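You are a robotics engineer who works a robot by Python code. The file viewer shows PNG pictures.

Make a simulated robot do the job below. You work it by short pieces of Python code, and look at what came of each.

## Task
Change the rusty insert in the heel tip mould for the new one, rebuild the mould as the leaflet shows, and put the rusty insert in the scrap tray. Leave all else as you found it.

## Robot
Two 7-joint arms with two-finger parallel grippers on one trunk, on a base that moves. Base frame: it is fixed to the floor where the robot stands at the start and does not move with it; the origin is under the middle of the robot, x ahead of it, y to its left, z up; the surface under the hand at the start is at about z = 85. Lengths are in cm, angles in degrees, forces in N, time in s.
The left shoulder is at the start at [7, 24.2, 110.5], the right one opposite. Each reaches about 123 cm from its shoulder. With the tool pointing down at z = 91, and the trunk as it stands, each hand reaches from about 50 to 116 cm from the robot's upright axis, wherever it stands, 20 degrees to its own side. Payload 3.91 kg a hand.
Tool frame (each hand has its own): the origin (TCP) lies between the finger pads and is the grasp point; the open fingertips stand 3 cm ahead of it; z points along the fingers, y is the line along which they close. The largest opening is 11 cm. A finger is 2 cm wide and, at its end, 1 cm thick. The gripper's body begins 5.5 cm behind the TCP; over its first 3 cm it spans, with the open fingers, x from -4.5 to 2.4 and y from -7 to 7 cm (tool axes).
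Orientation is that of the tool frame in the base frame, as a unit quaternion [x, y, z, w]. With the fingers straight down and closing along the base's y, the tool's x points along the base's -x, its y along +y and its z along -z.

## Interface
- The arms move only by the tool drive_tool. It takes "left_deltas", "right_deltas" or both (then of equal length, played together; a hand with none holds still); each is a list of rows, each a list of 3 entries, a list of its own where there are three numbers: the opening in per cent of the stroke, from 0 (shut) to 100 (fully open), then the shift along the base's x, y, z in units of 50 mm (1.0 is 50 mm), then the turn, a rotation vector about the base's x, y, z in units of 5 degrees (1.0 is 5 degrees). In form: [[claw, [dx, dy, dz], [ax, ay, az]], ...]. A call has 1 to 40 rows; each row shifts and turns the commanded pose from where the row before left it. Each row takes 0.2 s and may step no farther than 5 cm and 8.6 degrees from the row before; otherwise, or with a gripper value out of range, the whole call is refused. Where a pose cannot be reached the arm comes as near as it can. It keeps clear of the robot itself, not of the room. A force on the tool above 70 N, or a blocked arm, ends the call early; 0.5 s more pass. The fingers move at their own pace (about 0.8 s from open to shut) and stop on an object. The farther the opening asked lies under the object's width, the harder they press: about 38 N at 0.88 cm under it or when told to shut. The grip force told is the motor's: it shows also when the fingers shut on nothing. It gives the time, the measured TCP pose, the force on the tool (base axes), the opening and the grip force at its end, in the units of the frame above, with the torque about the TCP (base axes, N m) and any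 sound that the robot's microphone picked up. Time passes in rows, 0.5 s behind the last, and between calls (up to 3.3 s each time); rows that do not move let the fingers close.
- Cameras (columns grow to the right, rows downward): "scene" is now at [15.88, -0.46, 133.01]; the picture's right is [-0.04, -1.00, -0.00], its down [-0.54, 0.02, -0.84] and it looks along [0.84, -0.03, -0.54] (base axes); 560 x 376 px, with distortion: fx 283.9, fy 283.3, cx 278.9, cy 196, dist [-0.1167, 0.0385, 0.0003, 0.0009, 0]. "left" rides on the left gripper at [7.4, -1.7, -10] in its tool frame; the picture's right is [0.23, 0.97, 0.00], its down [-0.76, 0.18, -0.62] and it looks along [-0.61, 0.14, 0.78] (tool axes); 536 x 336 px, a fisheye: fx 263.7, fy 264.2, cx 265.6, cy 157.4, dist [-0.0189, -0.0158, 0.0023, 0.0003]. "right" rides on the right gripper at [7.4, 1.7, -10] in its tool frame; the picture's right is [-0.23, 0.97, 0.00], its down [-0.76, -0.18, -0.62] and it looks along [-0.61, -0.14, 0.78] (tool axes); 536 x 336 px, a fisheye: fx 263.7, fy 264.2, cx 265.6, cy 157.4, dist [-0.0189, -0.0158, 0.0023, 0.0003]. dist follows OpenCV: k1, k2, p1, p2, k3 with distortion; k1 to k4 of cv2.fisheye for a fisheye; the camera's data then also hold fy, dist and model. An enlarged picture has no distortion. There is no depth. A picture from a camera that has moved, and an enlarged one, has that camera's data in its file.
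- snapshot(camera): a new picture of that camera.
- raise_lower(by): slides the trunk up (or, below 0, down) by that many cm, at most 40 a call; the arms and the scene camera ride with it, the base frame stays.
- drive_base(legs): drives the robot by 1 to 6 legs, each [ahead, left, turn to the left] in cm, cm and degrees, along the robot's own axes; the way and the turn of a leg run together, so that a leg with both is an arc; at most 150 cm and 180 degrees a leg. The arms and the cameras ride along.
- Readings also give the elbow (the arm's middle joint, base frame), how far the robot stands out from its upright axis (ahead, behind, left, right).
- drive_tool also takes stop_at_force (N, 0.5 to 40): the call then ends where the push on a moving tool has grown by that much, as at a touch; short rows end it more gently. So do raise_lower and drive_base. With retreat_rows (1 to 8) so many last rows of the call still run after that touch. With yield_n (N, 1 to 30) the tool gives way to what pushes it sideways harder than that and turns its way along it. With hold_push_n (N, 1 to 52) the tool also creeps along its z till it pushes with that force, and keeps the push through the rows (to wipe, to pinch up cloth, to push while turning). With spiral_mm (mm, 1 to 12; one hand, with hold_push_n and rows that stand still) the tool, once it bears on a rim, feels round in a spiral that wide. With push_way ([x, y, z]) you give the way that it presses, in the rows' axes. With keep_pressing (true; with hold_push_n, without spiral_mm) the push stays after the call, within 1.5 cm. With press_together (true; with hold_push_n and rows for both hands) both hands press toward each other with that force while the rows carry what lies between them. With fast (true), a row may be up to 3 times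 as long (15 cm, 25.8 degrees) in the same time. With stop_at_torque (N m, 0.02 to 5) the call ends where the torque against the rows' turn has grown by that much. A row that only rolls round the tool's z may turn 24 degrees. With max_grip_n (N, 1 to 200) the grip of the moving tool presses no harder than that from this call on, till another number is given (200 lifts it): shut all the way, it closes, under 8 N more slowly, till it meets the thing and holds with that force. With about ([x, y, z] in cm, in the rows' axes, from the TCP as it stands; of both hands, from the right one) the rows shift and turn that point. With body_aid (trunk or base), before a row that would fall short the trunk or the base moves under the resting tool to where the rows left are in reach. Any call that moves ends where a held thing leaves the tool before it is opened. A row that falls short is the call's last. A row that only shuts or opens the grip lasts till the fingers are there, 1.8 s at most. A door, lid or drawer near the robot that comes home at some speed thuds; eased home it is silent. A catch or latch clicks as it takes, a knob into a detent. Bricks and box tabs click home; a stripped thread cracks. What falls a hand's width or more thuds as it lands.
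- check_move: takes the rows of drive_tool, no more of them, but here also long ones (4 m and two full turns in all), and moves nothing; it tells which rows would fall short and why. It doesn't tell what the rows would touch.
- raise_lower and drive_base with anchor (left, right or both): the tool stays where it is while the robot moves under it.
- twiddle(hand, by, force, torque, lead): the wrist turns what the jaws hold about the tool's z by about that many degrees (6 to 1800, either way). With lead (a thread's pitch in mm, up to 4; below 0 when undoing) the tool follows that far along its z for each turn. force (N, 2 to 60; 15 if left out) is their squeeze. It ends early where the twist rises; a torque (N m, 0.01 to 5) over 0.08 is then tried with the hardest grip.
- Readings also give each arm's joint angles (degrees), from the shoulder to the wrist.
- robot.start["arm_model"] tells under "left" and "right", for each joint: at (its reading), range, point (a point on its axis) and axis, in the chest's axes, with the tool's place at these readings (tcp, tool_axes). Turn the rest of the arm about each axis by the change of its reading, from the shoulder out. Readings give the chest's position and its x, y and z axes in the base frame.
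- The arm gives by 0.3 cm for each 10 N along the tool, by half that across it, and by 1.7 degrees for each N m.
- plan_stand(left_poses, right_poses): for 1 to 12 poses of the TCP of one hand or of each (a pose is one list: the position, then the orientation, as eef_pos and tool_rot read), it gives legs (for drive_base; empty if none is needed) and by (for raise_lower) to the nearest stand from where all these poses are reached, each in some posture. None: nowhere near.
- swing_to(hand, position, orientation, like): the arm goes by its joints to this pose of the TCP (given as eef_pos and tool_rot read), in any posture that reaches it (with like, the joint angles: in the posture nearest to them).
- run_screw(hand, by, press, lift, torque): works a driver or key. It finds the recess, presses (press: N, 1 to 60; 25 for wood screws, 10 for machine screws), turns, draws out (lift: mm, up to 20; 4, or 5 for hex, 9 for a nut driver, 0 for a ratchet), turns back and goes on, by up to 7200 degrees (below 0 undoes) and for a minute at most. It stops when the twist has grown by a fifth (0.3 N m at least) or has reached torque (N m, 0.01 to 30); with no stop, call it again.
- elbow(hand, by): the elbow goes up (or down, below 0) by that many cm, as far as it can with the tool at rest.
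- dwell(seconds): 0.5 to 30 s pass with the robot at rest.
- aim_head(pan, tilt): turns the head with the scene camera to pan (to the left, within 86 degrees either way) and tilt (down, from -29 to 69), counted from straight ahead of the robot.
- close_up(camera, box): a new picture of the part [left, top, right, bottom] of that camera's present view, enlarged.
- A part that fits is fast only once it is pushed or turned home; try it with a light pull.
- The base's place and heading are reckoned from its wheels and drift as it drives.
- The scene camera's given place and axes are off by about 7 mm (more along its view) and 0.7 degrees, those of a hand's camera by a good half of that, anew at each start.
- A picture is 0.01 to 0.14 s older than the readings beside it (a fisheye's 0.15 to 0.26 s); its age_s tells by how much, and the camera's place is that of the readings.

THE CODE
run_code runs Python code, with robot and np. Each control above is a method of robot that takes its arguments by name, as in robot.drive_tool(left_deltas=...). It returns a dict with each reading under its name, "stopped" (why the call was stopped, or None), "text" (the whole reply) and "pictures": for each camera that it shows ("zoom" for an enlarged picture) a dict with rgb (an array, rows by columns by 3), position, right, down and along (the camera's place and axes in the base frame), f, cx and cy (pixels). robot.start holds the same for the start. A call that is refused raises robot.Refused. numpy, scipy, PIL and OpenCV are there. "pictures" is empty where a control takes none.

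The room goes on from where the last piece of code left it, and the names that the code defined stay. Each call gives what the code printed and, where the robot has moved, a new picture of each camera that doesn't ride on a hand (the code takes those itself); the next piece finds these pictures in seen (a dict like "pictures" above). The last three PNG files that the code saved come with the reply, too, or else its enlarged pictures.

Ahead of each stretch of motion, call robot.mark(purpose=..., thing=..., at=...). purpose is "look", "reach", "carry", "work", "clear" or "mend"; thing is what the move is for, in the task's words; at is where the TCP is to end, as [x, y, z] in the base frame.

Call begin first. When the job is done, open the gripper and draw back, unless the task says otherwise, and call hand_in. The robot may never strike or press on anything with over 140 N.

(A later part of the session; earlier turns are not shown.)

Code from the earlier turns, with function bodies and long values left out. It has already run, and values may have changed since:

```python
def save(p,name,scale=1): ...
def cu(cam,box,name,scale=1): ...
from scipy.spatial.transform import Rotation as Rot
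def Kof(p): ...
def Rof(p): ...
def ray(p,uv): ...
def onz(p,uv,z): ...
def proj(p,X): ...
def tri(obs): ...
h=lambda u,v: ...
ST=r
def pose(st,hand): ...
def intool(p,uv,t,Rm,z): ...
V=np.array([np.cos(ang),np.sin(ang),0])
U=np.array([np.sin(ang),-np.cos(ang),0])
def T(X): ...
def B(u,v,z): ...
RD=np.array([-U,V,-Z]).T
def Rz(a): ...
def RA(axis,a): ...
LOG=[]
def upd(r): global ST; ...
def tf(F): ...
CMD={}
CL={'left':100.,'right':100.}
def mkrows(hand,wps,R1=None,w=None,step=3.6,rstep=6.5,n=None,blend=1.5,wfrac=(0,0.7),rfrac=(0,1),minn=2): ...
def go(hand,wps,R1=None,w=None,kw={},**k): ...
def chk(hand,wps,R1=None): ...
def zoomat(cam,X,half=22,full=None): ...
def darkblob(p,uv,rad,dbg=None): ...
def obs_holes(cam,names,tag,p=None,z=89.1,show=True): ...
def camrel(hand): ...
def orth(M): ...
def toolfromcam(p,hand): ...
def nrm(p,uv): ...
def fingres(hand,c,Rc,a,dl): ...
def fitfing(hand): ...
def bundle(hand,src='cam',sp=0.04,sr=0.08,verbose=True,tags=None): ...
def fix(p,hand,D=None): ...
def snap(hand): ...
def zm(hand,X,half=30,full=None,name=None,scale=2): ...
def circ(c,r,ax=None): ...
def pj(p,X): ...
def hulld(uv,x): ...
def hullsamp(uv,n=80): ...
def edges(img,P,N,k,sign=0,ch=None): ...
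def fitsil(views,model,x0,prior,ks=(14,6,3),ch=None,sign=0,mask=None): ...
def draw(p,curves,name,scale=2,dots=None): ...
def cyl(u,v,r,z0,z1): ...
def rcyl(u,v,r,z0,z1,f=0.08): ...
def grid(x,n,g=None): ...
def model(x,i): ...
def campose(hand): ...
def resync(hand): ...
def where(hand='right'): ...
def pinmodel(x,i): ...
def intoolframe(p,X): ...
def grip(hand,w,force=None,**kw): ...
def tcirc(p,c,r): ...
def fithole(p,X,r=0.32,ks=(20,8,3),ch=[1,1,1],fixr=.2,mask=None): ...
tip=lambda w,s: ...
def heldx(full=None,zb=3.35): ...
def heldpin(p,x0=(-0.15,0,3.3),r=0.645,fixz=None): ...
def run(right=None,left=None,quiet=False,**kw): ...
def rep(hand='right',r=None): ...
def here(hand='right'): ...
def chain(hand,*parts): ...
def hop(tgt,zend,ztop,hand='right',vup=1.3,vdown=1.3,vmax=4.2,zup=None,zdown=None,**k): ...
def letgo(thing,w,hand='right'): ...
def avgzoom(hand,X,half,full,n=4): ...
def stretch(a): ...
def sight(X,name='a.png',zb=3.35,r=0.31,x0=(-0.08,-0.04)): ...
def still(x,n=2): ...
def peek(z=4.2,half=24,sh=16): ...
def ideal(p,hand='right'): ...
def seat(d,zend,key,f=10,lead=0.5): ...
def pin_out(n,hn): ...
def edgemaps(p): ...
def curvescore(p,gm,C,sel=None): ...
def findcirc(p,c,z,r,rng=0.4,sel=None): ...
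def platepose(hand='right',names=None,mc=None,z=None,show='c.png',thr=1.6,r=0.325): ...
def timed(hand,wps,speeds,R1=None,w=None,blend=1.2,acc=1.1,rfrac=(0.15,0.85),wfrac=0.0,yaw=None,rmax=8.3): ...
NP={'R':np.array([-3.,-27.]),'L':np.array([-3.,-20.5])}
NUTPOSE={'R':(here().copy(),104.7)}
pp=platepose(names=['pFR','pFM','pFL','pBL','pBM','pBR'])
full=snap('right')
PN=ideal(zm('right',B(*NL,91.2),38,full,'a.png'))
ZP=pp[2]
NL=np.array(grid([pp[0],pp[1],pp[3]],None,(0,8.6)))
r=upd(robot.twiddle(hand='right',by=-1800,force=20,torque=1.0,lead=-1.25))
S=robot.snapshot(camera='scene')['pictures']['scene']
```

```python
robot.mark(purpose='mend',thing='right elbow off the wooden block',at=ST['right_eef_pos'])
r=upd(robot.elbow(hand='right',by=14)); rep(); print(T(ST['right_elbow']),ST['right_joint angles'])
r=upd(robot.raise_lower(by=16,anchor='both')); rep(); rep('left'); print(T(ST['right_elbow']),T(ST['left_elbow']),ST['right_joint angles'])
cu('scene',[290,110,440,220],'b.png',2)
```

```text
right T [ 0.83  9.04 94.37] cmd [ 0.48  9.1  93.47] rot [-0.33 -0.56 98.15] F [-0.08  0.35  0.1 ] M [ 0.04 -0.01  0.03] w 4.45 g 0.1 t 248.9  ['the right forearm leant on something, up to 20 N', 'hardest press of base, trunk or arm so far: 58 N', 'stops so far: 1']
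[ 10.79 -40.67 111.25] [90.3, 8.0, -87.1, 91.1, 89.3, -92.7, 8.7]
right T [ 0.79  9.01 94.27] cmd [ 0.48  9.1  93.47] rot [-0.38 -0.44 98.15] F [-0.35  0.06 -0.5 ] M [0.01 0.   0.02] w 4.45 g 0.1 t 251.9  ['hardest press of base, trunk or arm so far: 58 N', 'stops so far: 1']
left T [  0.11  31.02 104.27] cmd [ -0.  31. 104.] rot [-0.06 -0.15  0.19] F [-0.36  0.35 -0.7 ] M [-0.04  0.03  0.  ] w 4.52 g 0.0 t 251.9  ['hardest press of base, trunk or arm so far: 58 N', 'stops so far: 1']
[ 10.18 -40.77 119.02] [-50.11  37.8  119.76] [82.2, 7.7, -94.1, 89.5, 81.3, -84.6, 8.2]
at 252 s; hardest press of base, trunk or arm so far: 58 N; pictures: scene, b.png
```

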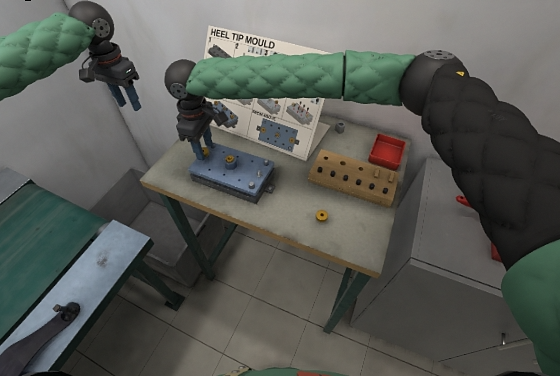

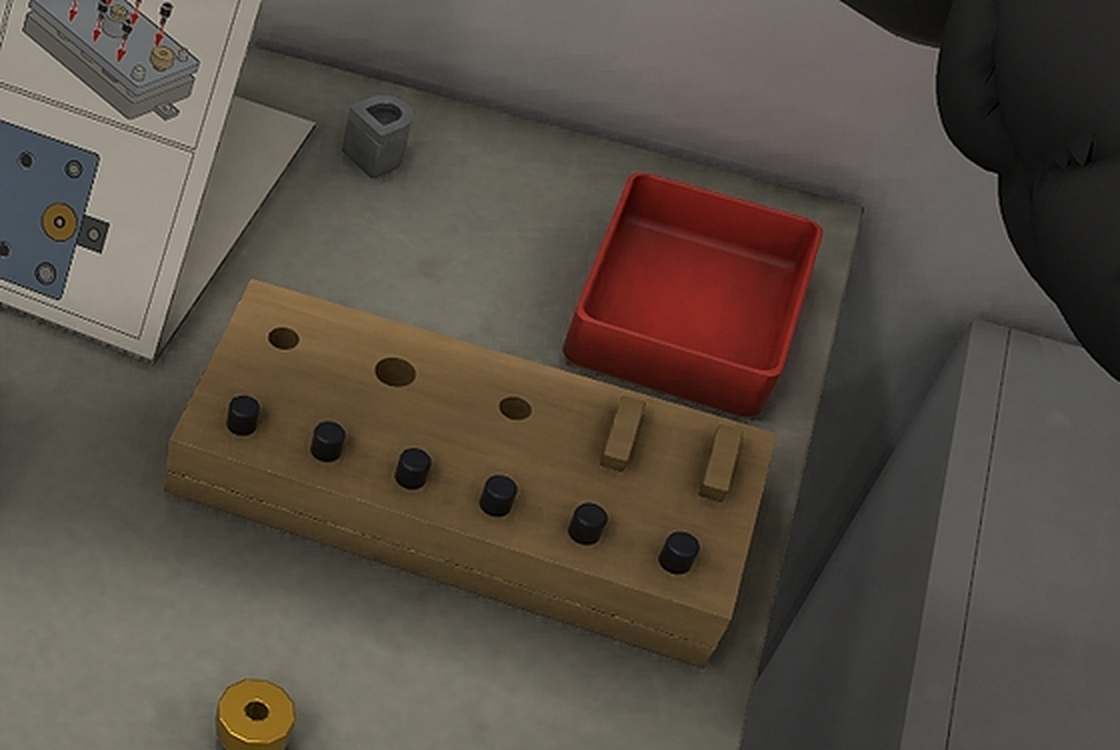

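```python
def resync2(hand):
    t,Rm=campose(hand); te,Re=pose(ST,hand); CMD[hand]=((t+te)/2,orth(Rm+Re))
resync2('right'); resync2('left'); CL['right']=4.45/11*100
def nutfit(c0,ztop,name='a.png',freez=False):
    full=snap('right'); p=ideal(zm('right',B(*c0,ztop-0.3),48,full))
    def mod(x,i):
        a=np.radians(x[2])+np.arange(12)*np.pi/6; ring=np.c_[x[0]+1.5*np.cos(a),x[1]+1.5*np.sin(a)]
        return np.array([B(*q,x[3]-0.03) for q in ring]+[B(*q,x[3]-1.2) for q in ring])
    gm=edgemaps(p)
    def sc(x):
        m=mod(x,0)[:12]; C=np.vstack([np.linspace(m[i],m[(i+1)%12],6,endpoint=False) for i in range(12)]); return curvescore(p,gm,C)
    c,q=findcirc(p,c0,ztop,0.43,rng=0.5)
    a=max(np.arange(0,30,1.0),key=lambda a:sc([*c,a,ztop]))
    x,e,E=fitsil([p],mod,[*c,a,ztop],[.3,.3,5,.5 if freez else .003],ks=(10,5,3))
    m=mod(x,0); draw(p,[m[:12],m[12:]],name,1,E[0]); print('  nut',x,round(e,2),'bore',c); return x
pp=platepose(names=['pFR','pFM','pFL','pBL','pBR'])
x=nutfit(NL,pp[2]+2.22,freez=True)
```

```text
plate [ 0.42  0.63 89.78 -0.3 ] ['pFL', 'pBL'] res [0.04 0.04]
  nut [ 0.48  9.2   5.56 92.1 ] 0.2 bore [0.48 9.24]
at 252 s; hardest press of base, trunk or arm so far: 58 N; pictures: c.png, a.png
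```

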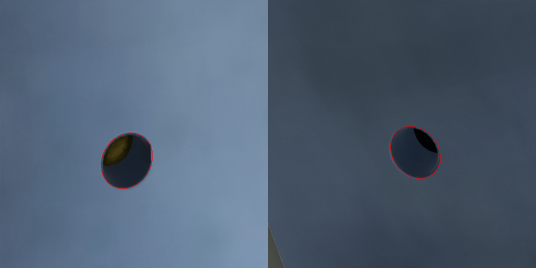

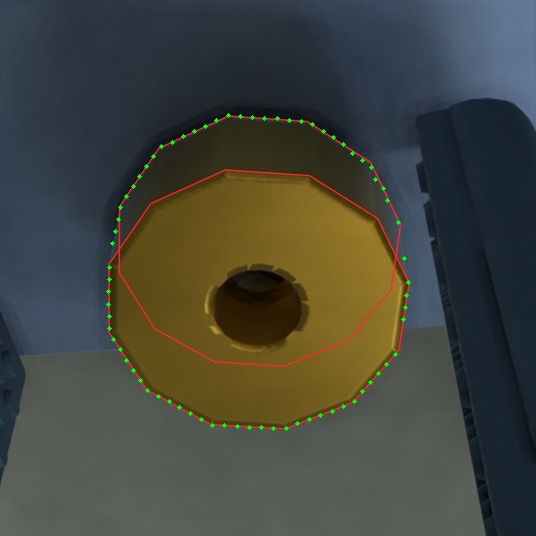

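```python
NL=x[:2].copy()
robot.mark(purpose='mend',thing='left thumb nut',at=B(*NL,93.72).tolist())
run(right=timed('right',[B(*NL,93.72)],[0.3],R1=Rz(80.6)@RD,rfrac=(0,1),blend=0.1)); where()
robot.mark(purpose='work',thing='left thumb nut',at=B(*NL,94.5).tolist())
for i in range(4):
    r=upd(robot.twiddle(hand='right',by=-360,force=20,torque=1.0,lead=-1.25)); rep(); print('   elbow',T(ST['right_elbow']),ST['right_joint angles'])
    if r['stopped'] or ST['right_elbow'][2]<110: break
where()
p=peek(2.5,50,16)
```

```text
right T [ 0.5   9.09 93.86] cmd [ 0.48  9.2  93.72] rot [ 0.05 -0.11 80.53] F [-0.29  0.56  0.6 ] M [0.01 0.01 0.  ] w 4.45 g 0.0 t 253.0  ['hardest press of base, trunk or arm so far: 58 N', 'stops so far: 1']
  cam [ 0.4   8.96 93.78] [ 0.04 -0.23 80.49] cam-cmd [-0.07 -0.24  0.06] eef-cam [0.1  0.13 0.08]
right T [ 0.4   9.32 94.06] cmd [ 0.48  9.2  93.72] rot [-0.25 -0.38 80.28] F [ 0.08 -0.21  0.5 ] M [-0.01  0.02 -0.01] w 4.46 g 0.2 t 286.4  ['hardest press of base, trunk or arm so far: 58 N', 'stops so far: 1', 'fingers rolled: -360.0', 'strokes: 4']
   elbow [  6.2  -40.82 106.02] [66.7, 6.0, -75.6, 89.4, 65.4, -100.3, 21.6]
  cam [ 0.47  9.16 94.02] [-0.17 -0.32 80.34] cam-cmd [-0.01 -0.04  0.3 ] eef-cam [-0.07  0.16  0.04]
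at 286 s; hardest press of base, trunk or arm so far: 58 N; pictures: scene, a.png, b.png
```

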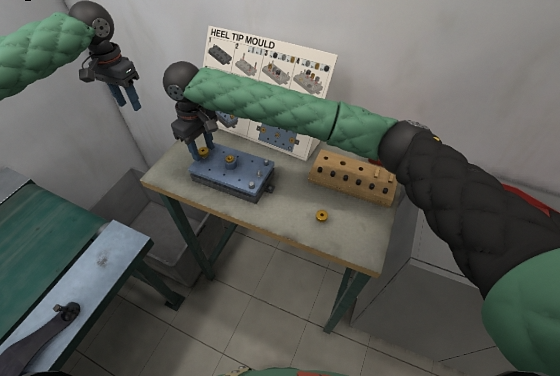

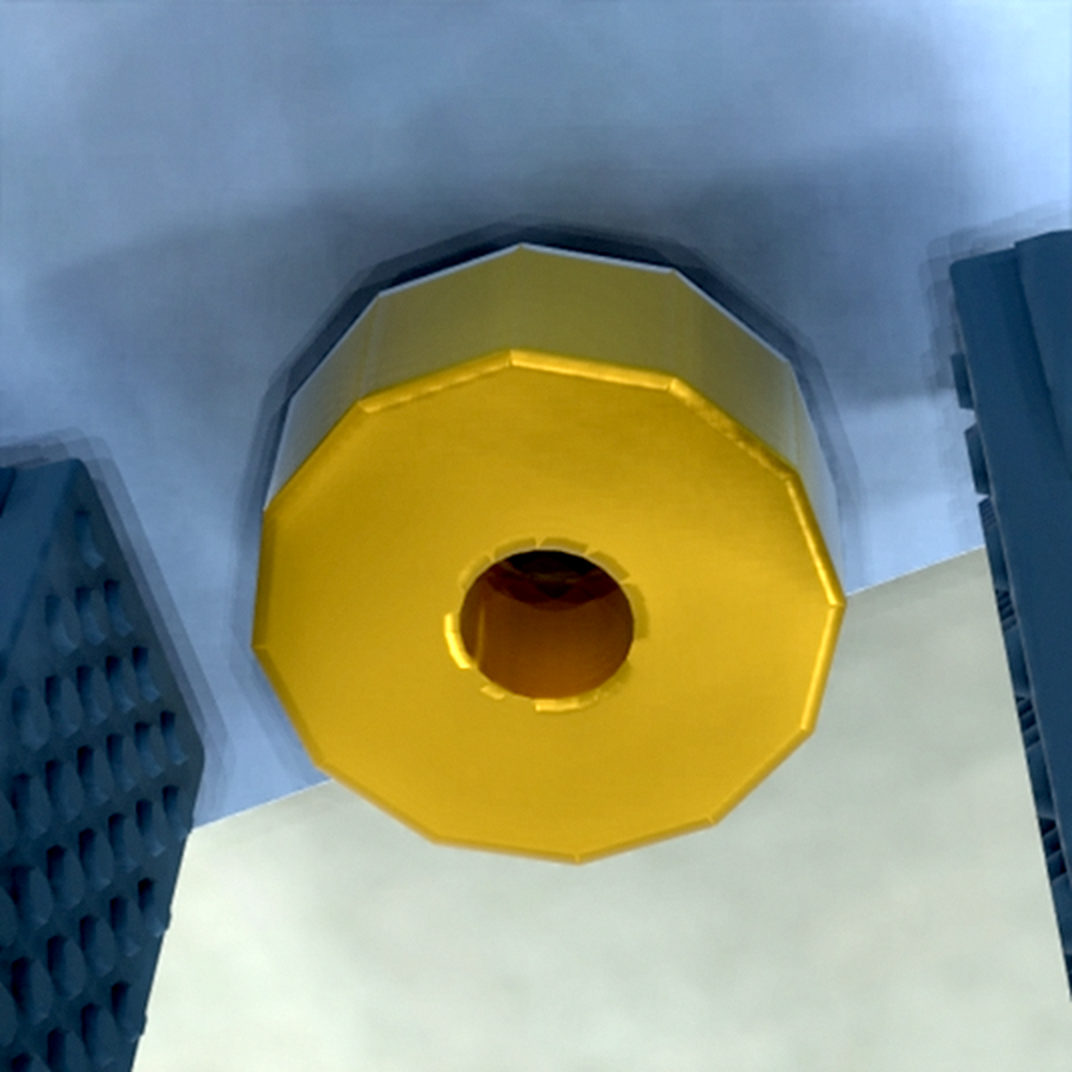

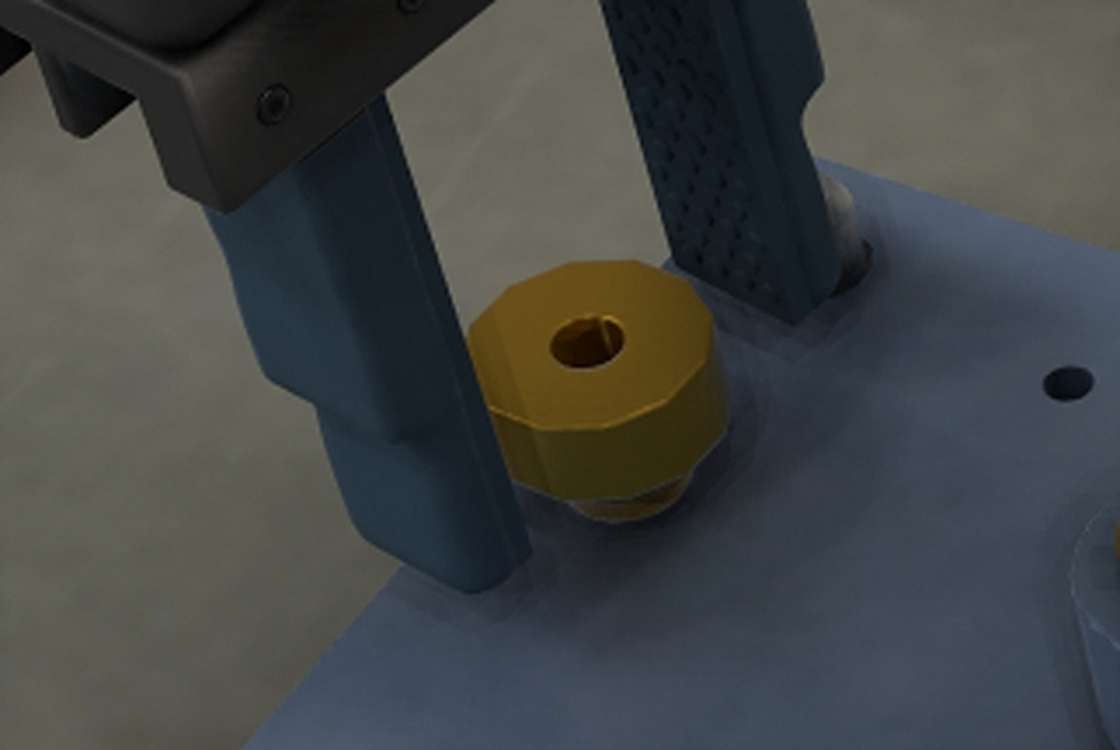

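```python
CMD['right']=(B(*NL,93.95),Rz(80.6)@RD); CL['right']=4.45/11*100
def rollrows(deg,hand='right',mx=20.):
    """pure roll about the tool's own axis; deg > 0 is anticlockwise from above"""
    n=int(np.ceil(abs(deg)/mx))+2; wgt=np.ones(n); wgt[[0,-1]]=0.33; wgt[[1,-2]]=0.67; wgt*=deg/wgt.sum()
    ax=-pose(ST,hand)[1][:,2]
    p0,R0_=CMD[hand]
    return [[CL[hand],[0,0,0],(ax*a/5).tolist()] for a in wgt],(p0,Rz(deg)@R0_),CL[hand]
def elb(hand='right'): print('   elbow',T(ST[hand+'_elbow']),ST[hand+'_joint angles'])
def rep(hand='right',r=None):
    r=r or ST
    t,Rm=pose(r,hand); yaw=np.degrees(np.arctan2(-Rm[:,0]@V,-Rm[:,0]@U))
    ex=[l for l in r['text'].split('\n') if not any(l.startswith(k) for k in('time_s','left_','right_','trunk','robot x','stands','chest','head','stopped','left joints','right joints','hardest press of base, trunk or arm so far: 58','stops so far: 1'))]
    print(hand,'T',T(t),'cmd',T(CMD[hand][0]),'yaw',round(yaw,1),'lean',np.degrees(tf(Rm[:,2])[:2]),'F',tf(r[hand+'_wrist_force']),'M',tf(r[hand+'_ft_torque']),'w',r[hand+'_width'],'g',r[hand+'_grip_force'],'elb',round(r[hand+'_elbow'][2]),'j7',r[hand+'_joint angles'][6],(r['stopped'] or '')[:90],ex or '')
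robot.mark(purpose='work',thing='left thumb nut',at=B(*NL,94.5).tolist())
run(right=rollrows(-120)); elb()
```

```text
right T [ 0.32  9.19 93.99] cmd [ 0.48  9.2  93.95] yaw -39.7 lean [0.57 0.03] F [ 0.71 -0.13 -0.5 ] M [-0.01 -0.02  0.03] w 4.46 g 0.1 elb 106 j7 140.8  
   elbow [  5.97 -40.39 105.52] [65.1, 5.5, -73.7, 89.4, 63.5, -102.0, 140.8]
at 288 s; hardest press of base, trunk or arm so far: 58 N; pictures: scene
```

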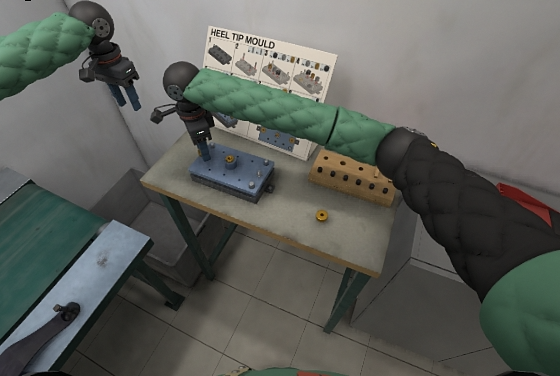

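```python
def rollrows(deg,hand='right',mx=20.):
    n=int(np.ceil(abs(deg)/mx))+2; wgt=np.ones(n); wgt[[0,-1]]=0.33; wgt[[1,-2]]=0.67; wgt*=deg/wgt.sum()
    p0,R0_=CMD[hand]
    return [[CL[hand],[0,0,0],[0,0,float(a/5)]] for a in wgt],(p0,Rz(deg)@R0_),CL[hand]
def gripz(w,dz=0,force=None,hand='right',quiet=False):
    c=w/11*100; kw={'max_grip_n':force} if force else {}
    p0,R0_=CMD[hand]
    rows=[[c,[0,0,0],[0,0,0]]]+([[c,[0,0,dz/5],[0,0,0]]] if dz else [])
    return run(**{hand:(rows,(p0+[0,0,dz],R0_),c)},quiet=quiet,**kw)
gripz(0,force=20)
r=run(right=rollrows(270)); assert not r['stopped'] and ST['right_elbow'][2]>102
gripz(3.9,0.09,quiet=True)
r=run(right=rollrows(-270)); assert not r['stopped'] and ST['right_elbow'][2]>102
gripz(0,force=20)
r=run(right=rollrows(270)); assert not r['stopped'] and ST['right_elbow'][2]>102
r=run(right=timed('right',[CMD['right'][0]+[0,0,0.7]],[0.25]),stop_at_force=5)
p=peek(2.5,50,16)
```

```text
right T [ 0.49  9.2  94.  ] cmd [ 0.48  9.2  93.95] yaw -39.8 lean [ 0.7  -0.19] F [-0.81 -5.46  0.  ] M [-0.01 -0.01  0.  ] w 2.93 g 18.7 elb 105 j7 140.8  
right T [ 0.37  9.22 93.92] cmd [ 0.48  9.2  93.95] yaw -129.4 lean [-0.21 -0.58] F [-2.02 -1.24  0.3 ] M [0.01 0.   0.  ] w 2.92 g 18.8 elb 118 j7 -124.3  
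right T [ 0.38  9.27 94.19] cmd [ 0.48  9.2  94.04] yaw -39.7 lean [0.68 0.15] F [ 0.85  0.02 -0.6 ] M [-0.02  0.02 -0.01] w 3.91 g 0.0 elb 105 j7 141.1  
right T [ 0.4   9.17 94.17] cmd [ 0.48  9.2  94.04] yaw -39.8 lean [ 0.7  -0.19] F [ 0.77 -2.95  0.2 ] M [ 0.02 -0.03  0.02] w 2.93 g 17.0 elb 105 j7 141.2  
right T [ 0.53  9.35 94.15] cmd [ 0.48  9.2  94.04] yaw -129.4 lean [-0.37 -0.59] F [-0.99 -0.02  0.9 ] M [-0.01  0.02 -0.01] w 2.92 g 17.3 elb 119 j7 -124.4  
right T [ 0.53  9.11 94.79] cmd [ 0.48  9.2  94.74] yaw -129.6 lean [-0.29 -0.67] F [ 0.33  1.07 -0.8 ] M [-0.    0.03  0.03] w 2.92 g 17.3 elb 119 j7 -124.0
at 304 s; hardest press of base, trunk or arm so far: 58 N; pictures: scene, a.png, b.png
```

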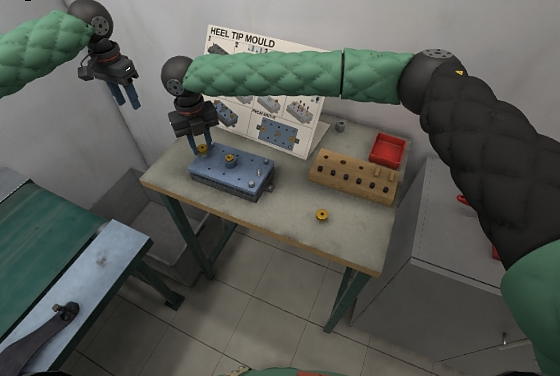

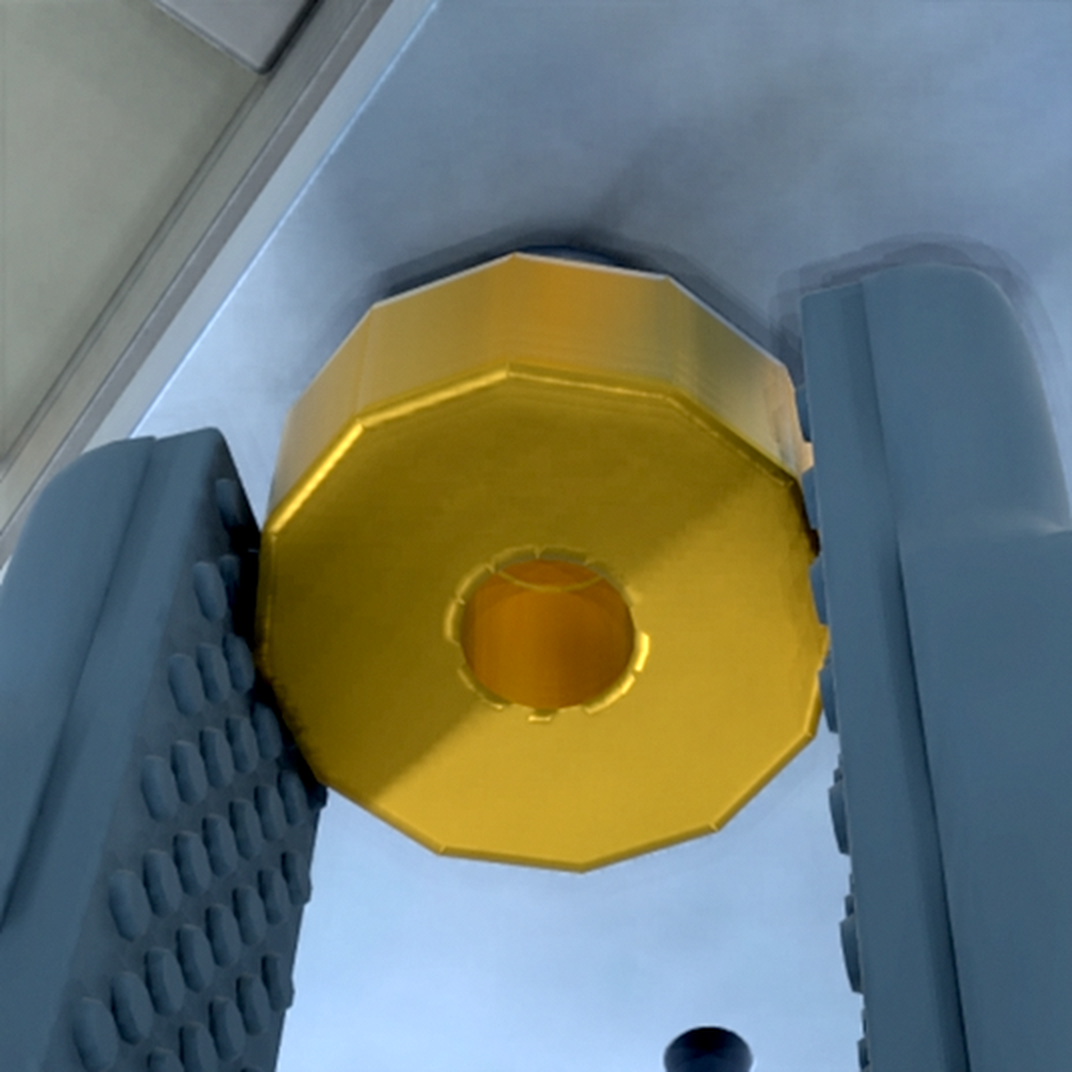

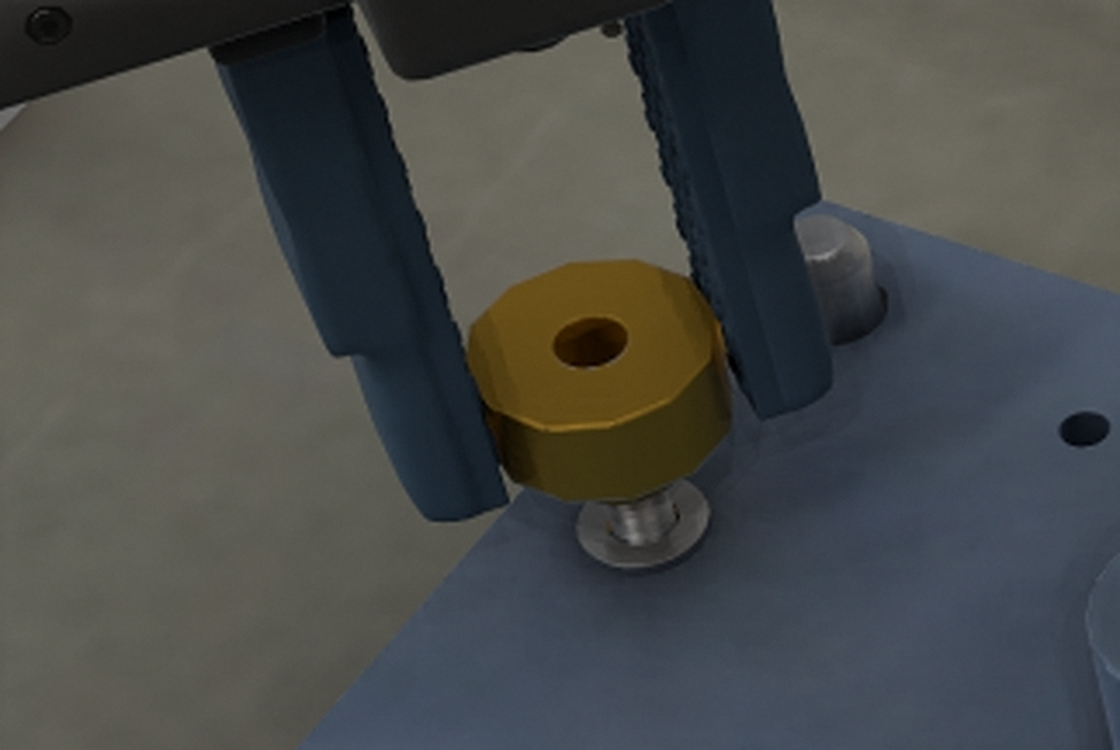

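```python
robot.mark(purpose='carry',thing='left thumb nut',at=B(*NP['L'],88.6).tolist())
x=hop(NP['L'],89.6,98.0,zup=96.5,zdown=94,yaw=-135.6,rfrac=(0.06,0.92)); print(len(x[0]))
run(right=x,max_grip_n=25)
r=run(right=timed('right',[B(*NP['L'],87.8)],[0.35]),stop_at_force=3); where()
assert r['stopped'] and abs(here()[2]-88.6)<0.4
NUTPOSE['L']=(here().copy(),95.0)
letgo('left thumb nut',3.9)
robot.mark(purpose='reach',thing='left washer',at=B(*NL,92.85).tolist())
run(right=still(hop(NL,95.6,97.8,zup=93.5,yaw=-95,rfrac=(0.08,0.9),w=2.8,wfrac=0.3),3)); where()
pp=platepose()
full=snap('right'); PW=ideal(zm('right',B(*NL,ZP+0.2),30,full,'a.png'))
save(zoomat('scene',B(*NL,ZP+0.3),12),'b.png',2)
```

```text
25
right T [ -2.98 -20.57  89.74] cmd [ -3.  -20.5  89.6] yaw 95.1 lean [-0.5  0.3] F [-0.09  0.78 -1.  ] M [ 0.01  0.03 -0.01] w 2.89 g 22.3 elb 112 j7 15.9  
right T [ -3.06 -20.41  88.67] cmd [ -3.  -20.5  88.7] yaw 95.1 lean [-0.61  0.34] F [-0.06 -0.5   1.2 ] M [ 0.01  0.01 -0.02] w 2.89 g 22.3 elb 111 j7 15.8 stopped in row 5 (right hand): the force on the tool changed by as much as was asked; the  
  cam [ -3.11 -20.53  88.73] [ 0.77  0.25 95.12] cam-cmd [-0.11 -0.03  0.03] eef-cam [ 0.05  0.12 -0.06]
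right T [ -3.07 -20.43  88.65] cmd [ -3.  -20.5  88.7] yaw 94.9 lean [-0.61  0.34] F [ 0.07  0.07 -0.6 ] M [-0.01 -0.01  0.  ] w 3.92 g 0.1 elb 111 j7 16.0  
right T [ 0.42  9.41 95.54] cmd [ 0.48  9.2  95.6 ] yaw 0.0 lean [0.32 0.13] F [ 0.57 -0.13  0.2 ] M [0.   0.   0.03] w 2.8 g 0.1 elb 111 j7 104.3  
  cam [ 0.49  9.33 95.45] [ 0.36 -0.33 -0.05] cam-cmd [ 0.01  0.13 -0.15] eef-cam [-0.07  0.08  0.09]
  plate [ 0.39  0.51 89.73 -0.28] ['pFR', 'pFM', 'pFL', 'pBR', 'pBM'] res [0.79 0.18 0.29 0.28 0.97]
at 316 s; hardest press of base, trunk or arm so far: 58 N; pictures: scene, c.png, a.png, b.png
```

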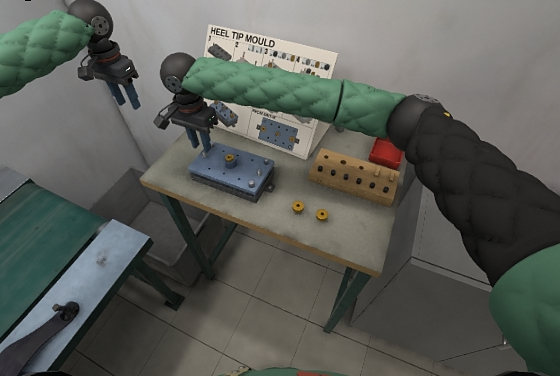

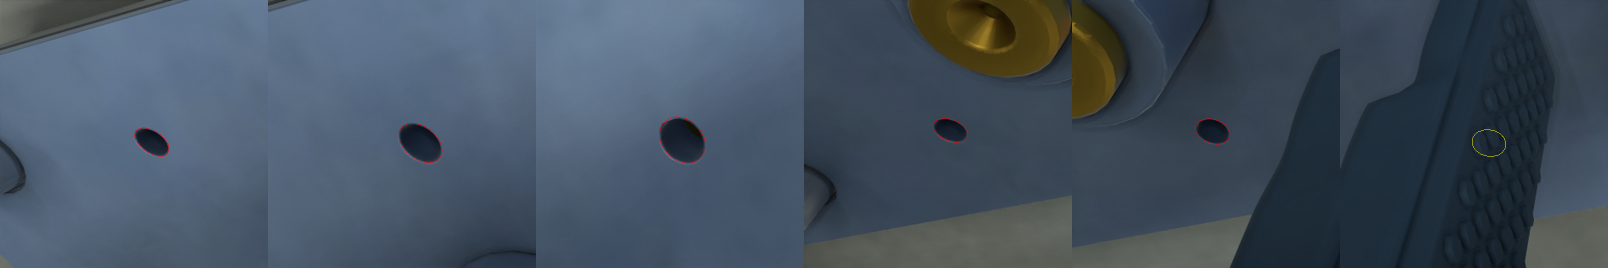

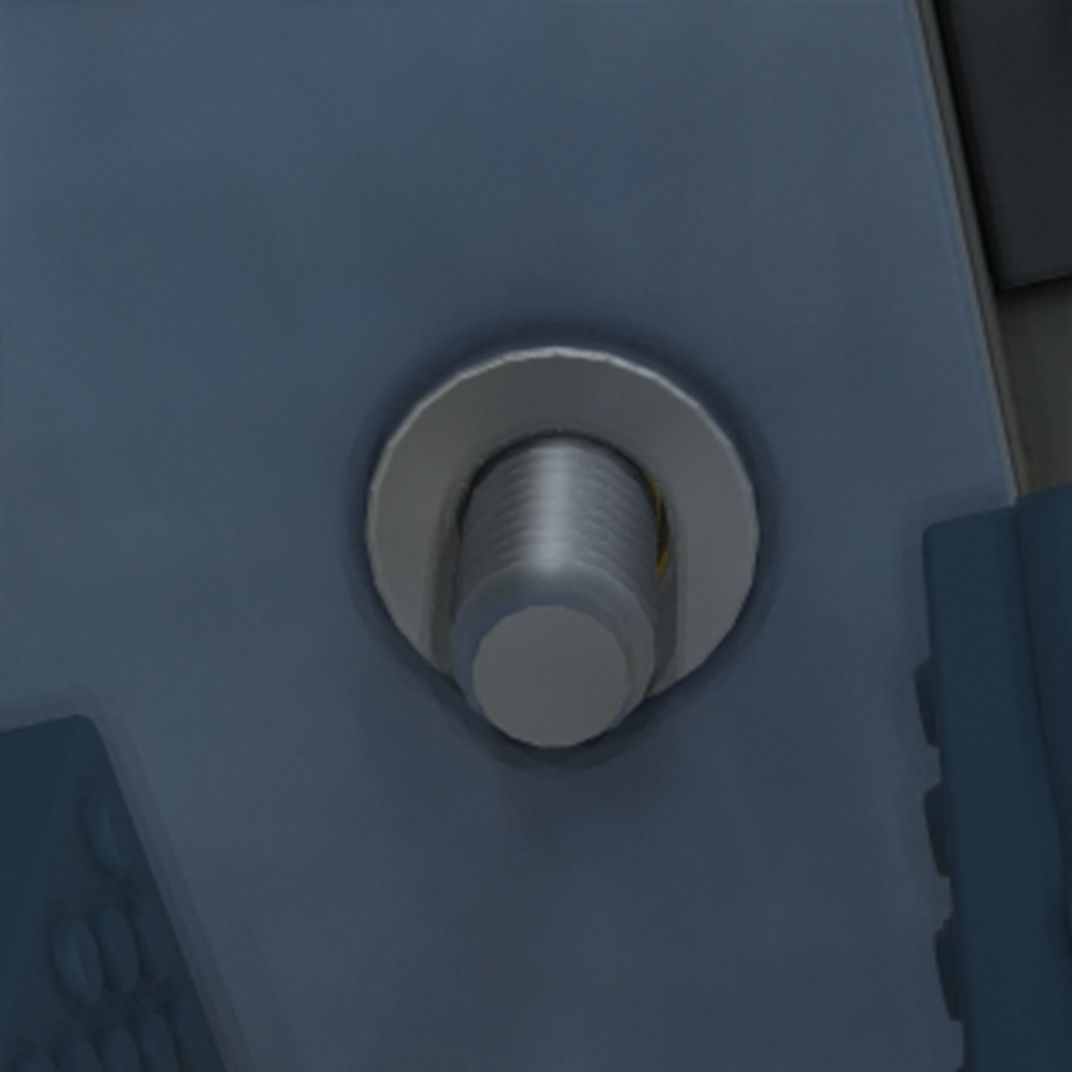

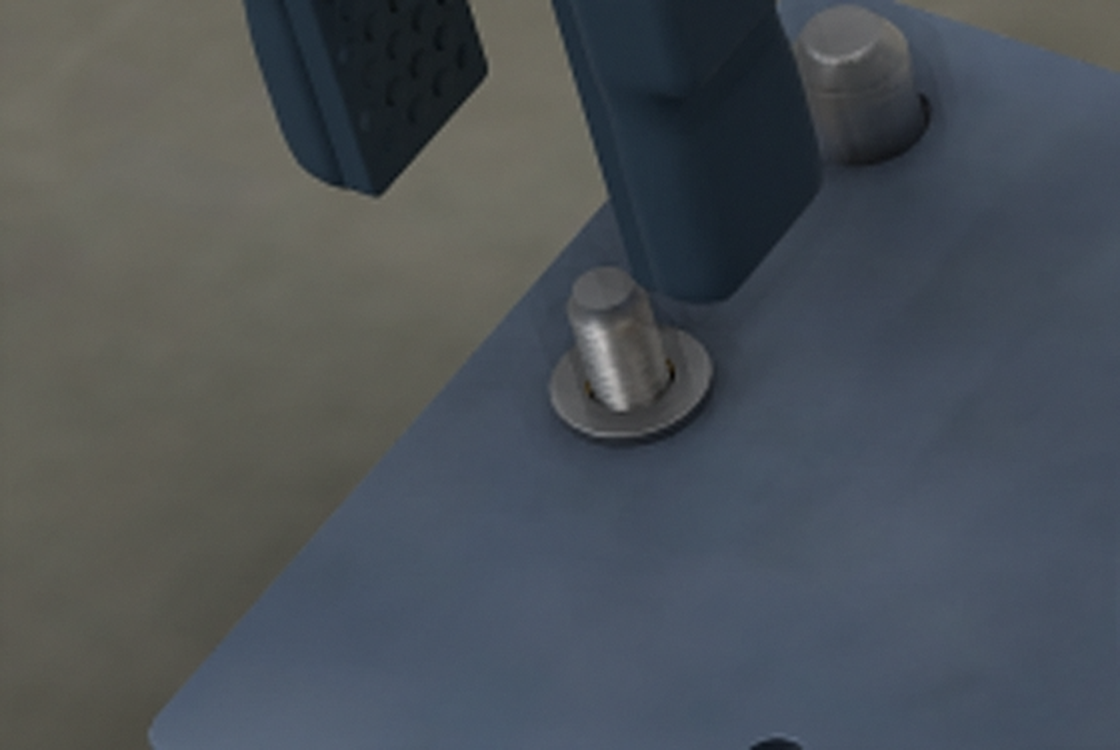

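```python
ZP=pp[2]; MC=pp[:2].copy()
cw,q=findcirc(PW,NL,ZP+0.2,0.8,sel=lambda uv,n:n[:,1]<0.5); print('washer',cw,q, 'stud by grid',grid([pp[0],pp[1],pp[3]],None,(0,8.6)))
c_,q=findcirc(PW,NL,ZP+1.5,0.3); print('studtop at 1.5',c_,q)
def level(hand='right'):
    """commanded orientation that takes out the measured lean"""
    zt=(campose(hand)[1][:,2]+pose(ST,hand)[1][:,2])/2; zt/=np.linalg.norm(zt)
    rv=np.cross(zt,[0,0,-1.]); return Rot.from_rotvec(rv).as_matrix()
R1=level()@CMD['right'][1]
robot.mark(purpose='reach',thing='left washer',at=B(*cw,ZP+3).tolist())
run(right=timed('right',[B(*cw,94.5),B(*cw,ZP+3.5)],[0.8,0.8],R1=R1,w=2.4,blend=0.3,rfrac=(0,0.6)))
CMD['right']=(CMD['right'][0],RD)
r=run(right=timed('right',[B(*cw,ZP+2.6)],[0.2]),stop_at_force=3); where()
p=peek(3,30,12)
```

```text
washer [0.46 9.12] 4.452058507894492 stud by grid (np.float64(0.43196782938976996), np.float64(9.112501948090193))
studtop at 1.5 [0.43 9.11] 3.7392274386220943
right T [ 0.31  9.17 93.21] cmd [ 0.46  9.12 93.23] yaw 0.0 lean [0.21 0.09] F [-0.    0.14 -0.5 ] M [-0.01  0.01  0.  ] w 2.39 g 0.1 elb 110 j7 103.9  
right T [ 0.33  9.06 92.85] cmd [ 0.46  9.12 92.8 ] yaw 0.0 lean [0.21 0.09] F [-0.56 -0.15  0.3 ] M [ 0.03 -0.01  0.02] w 2.39 g 0.0 elb 110 j7 103.9 stopped in row 4 (right hand): the force on the tool changed by as much as was asked; the  
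  cam [ 0.4   9.18 92.74] [ 0.11 -0.37 -0.07] cam-cmd [-0.06  0.07 -0.05] eef-cam [-0.06 -0.12  0.11]
at 319 s; hardest press of base, trunk or arm so far: 58 N; pictures: scene, a.png, b.png
```

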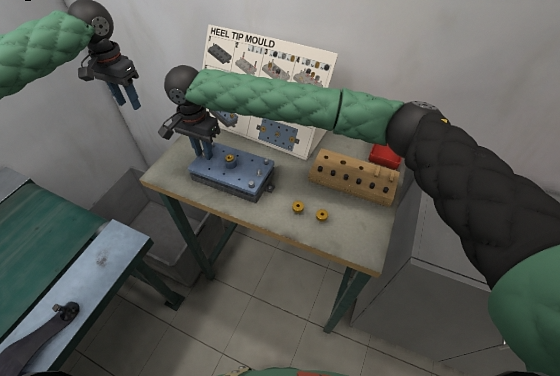

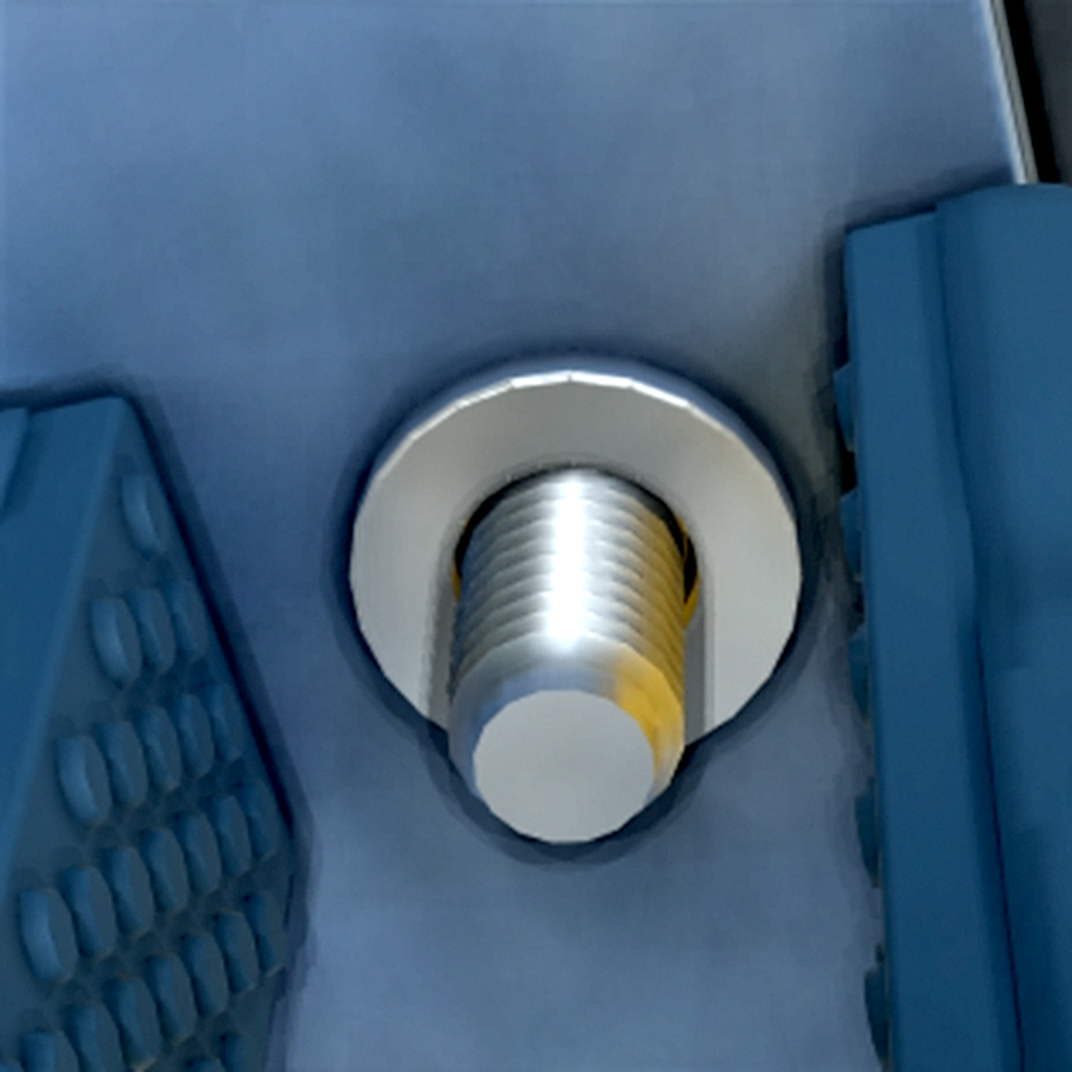

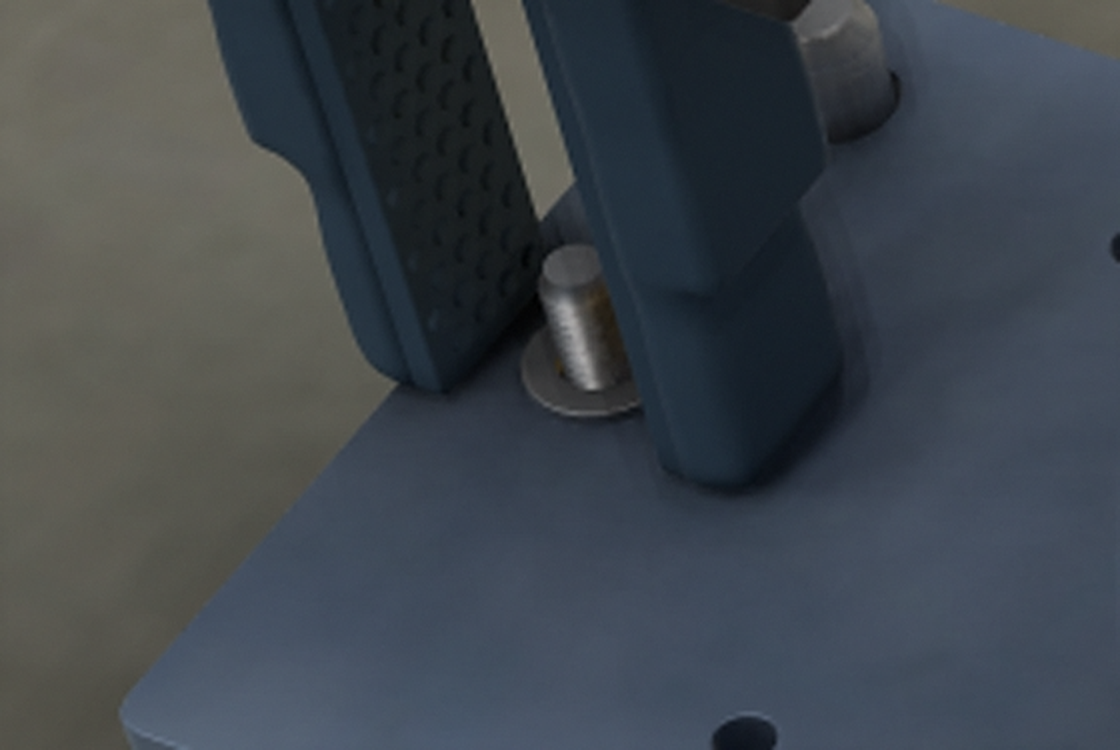

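```python
def toolcirc(p,c,z,r,rng=0.35,sel=None):
    gm=edgemaps(p); c=tuple(c)
    for st,rg in ((0.025,rng),(0.005,0.025)):
        cand=[(c[0]+a,c[1]+b) for a in np.arange(-rg,rg+1e-6,st) for b in np.arange(-rg,rg+1e-6,st)]
        sc=[curvescore(p,gm,tcirc(p,(q[0],q[1],z),r)[::2],sel) for q in cand]; c=cand[int(np.argmax(sc))]
    return np.array(c),max(sc)
c,q=toolcirc(p,(0,0),2.83,0.8,sel=lambda uv,n:n[:,1]<0.5); print('washer in tool',c,q)
c2,q=toolcirc(p,(0,0),1.53,0.3); print('stud top in tool',c2,q)
d=np.array([-c[0],c[1]])
run(right=timed('right',[B(*(here()[:2]+d),here()[2]-0.04)],[0.2],blend=0.01))
gripz(0,force=15)
WG={'L':here().copy()}
robot.mark(purpose='carry',thing='left washer',at=B(14.7,-40.5,92.4).tolist())
run(right=still(timed('right',[CMD['right'][0]+[0,0,2.6]],[0.6])))
p=peek(3,30,12)
```

```text
washer in tool [-0.01  0.08] 19.4437239169828
stud top in tool [0.03 0.08] 15.574960935150083
right T [ 0.31  9.11 92.85] cmd [ 0.47  9.19 92.76] yaw 0.0 lean [0.21 0.09] F [0.42 0.15 1.2 ] M [-0.04 -0.04  0.04] w 2.4 g 0.2 elb 110 j7 103.9  
right T [ 0.35  9.1  92.86] cmd [ 0.47  9.19 92.76] yaw 0.0 lean [0.02 0.26] F [ 0.58 -0.55  0.3 ] M [-0.04  0.01  0.01] w 1.43 g 15.2 elb 110 j7 103.7  
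right T [ 0.45  9.07 95.27] cmd [ 0.47  9.19 95.36] yaw 0.0 lean [0.02 0.26] F [-0.51  0.91  0.1 ] M [-0.02  0.04  0.03] w 1.43 g 14.9 elb 111 j7 104.2
at 322 s; hardest press of base, trunk or arm so far: 58 N; pictures: scene, a.png, b.png
```

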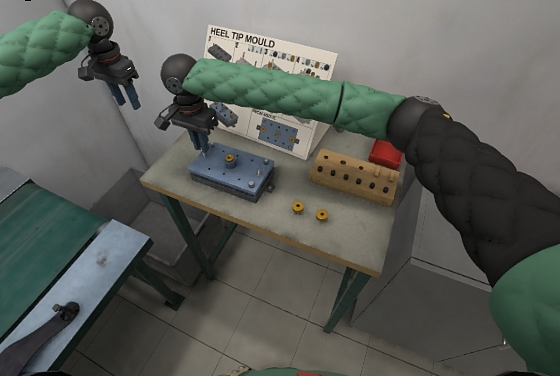

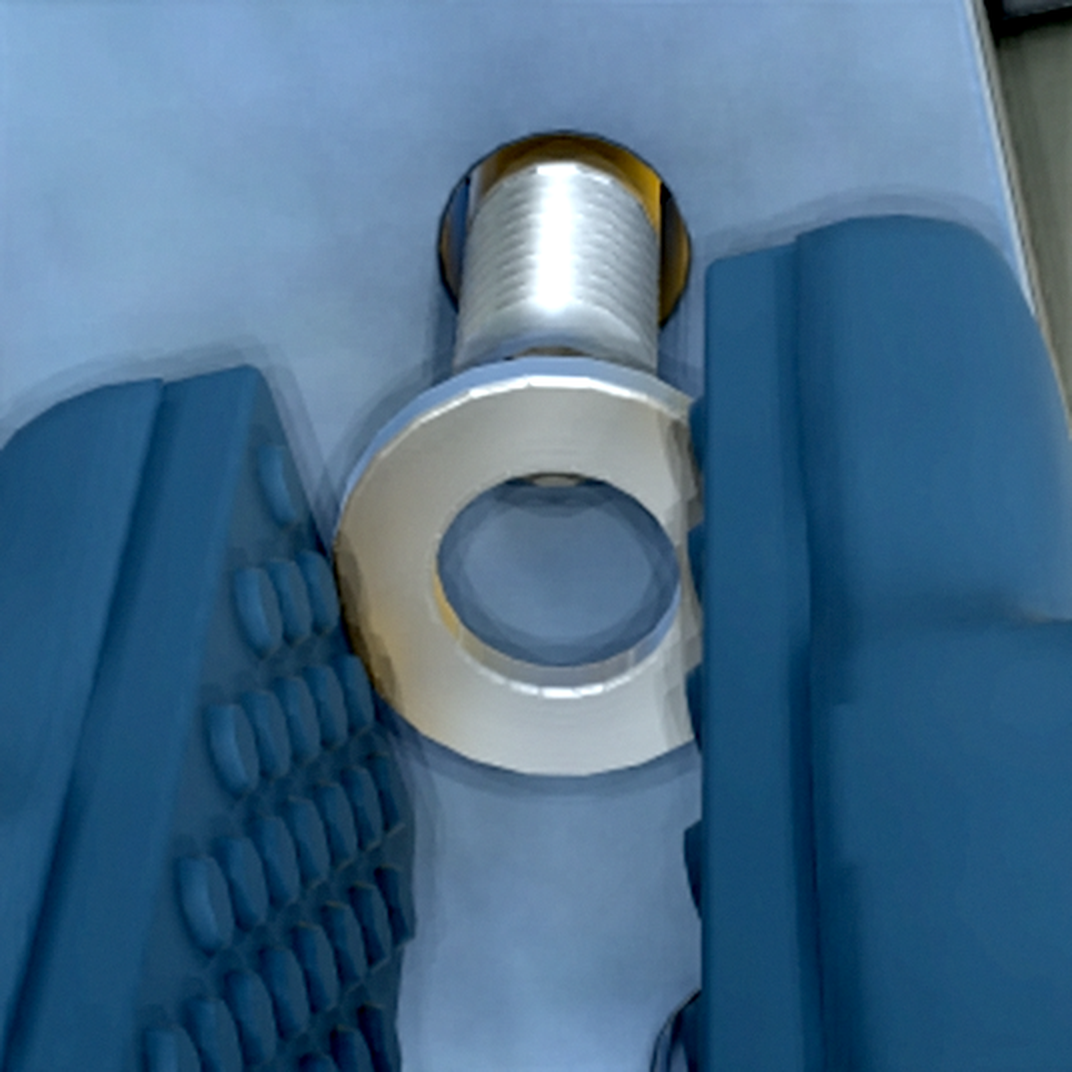

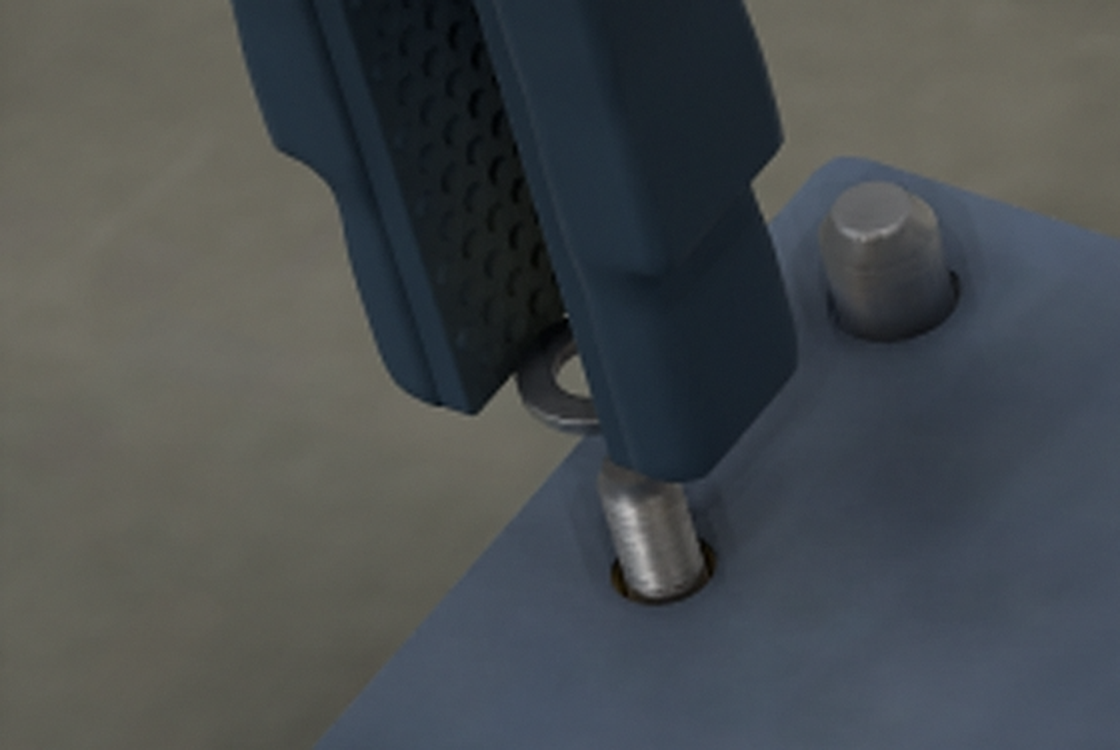

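```python
RAIL={'L':np.array([14.75,-40.5]),'R':np.array([14.75,-36.5])}
run(right=still(hop(RAIL['L'],94.0,97.2,zup=95.6,zdown=95.6,vdown=1.0,vmax=4.0),3)); where()
full=snap('right'); PRl=ideal(zm('right',B(*RAIL['L'],89.3),55,full,'a.png'))
save(zoomat('scene',B(*RAIL['L'],89.8),16),'b.png',2)
```

```text
right T [ 14.55 -40.49  93.95] cmd [ 14.75 -40.5   94.  ] yaw 0.0 lean [ 0.15 -0.06] F [0.56 0.15 0.4 ] M [-0.    0.01  0.01] w 1.43 g 15.1 elb 115 j7 81.7  
  cam [ 14.69 -40.5   94.  ] [ 0.08 -0.08  0.01] cam-cmd [-0.06 -0.   -0.  ] eef-cam [-0.13  0.01 -0.05]
at 327 s; hardest press of base, trunk or arm so far: 58 N; pictures: scene, a.png, b.png
```

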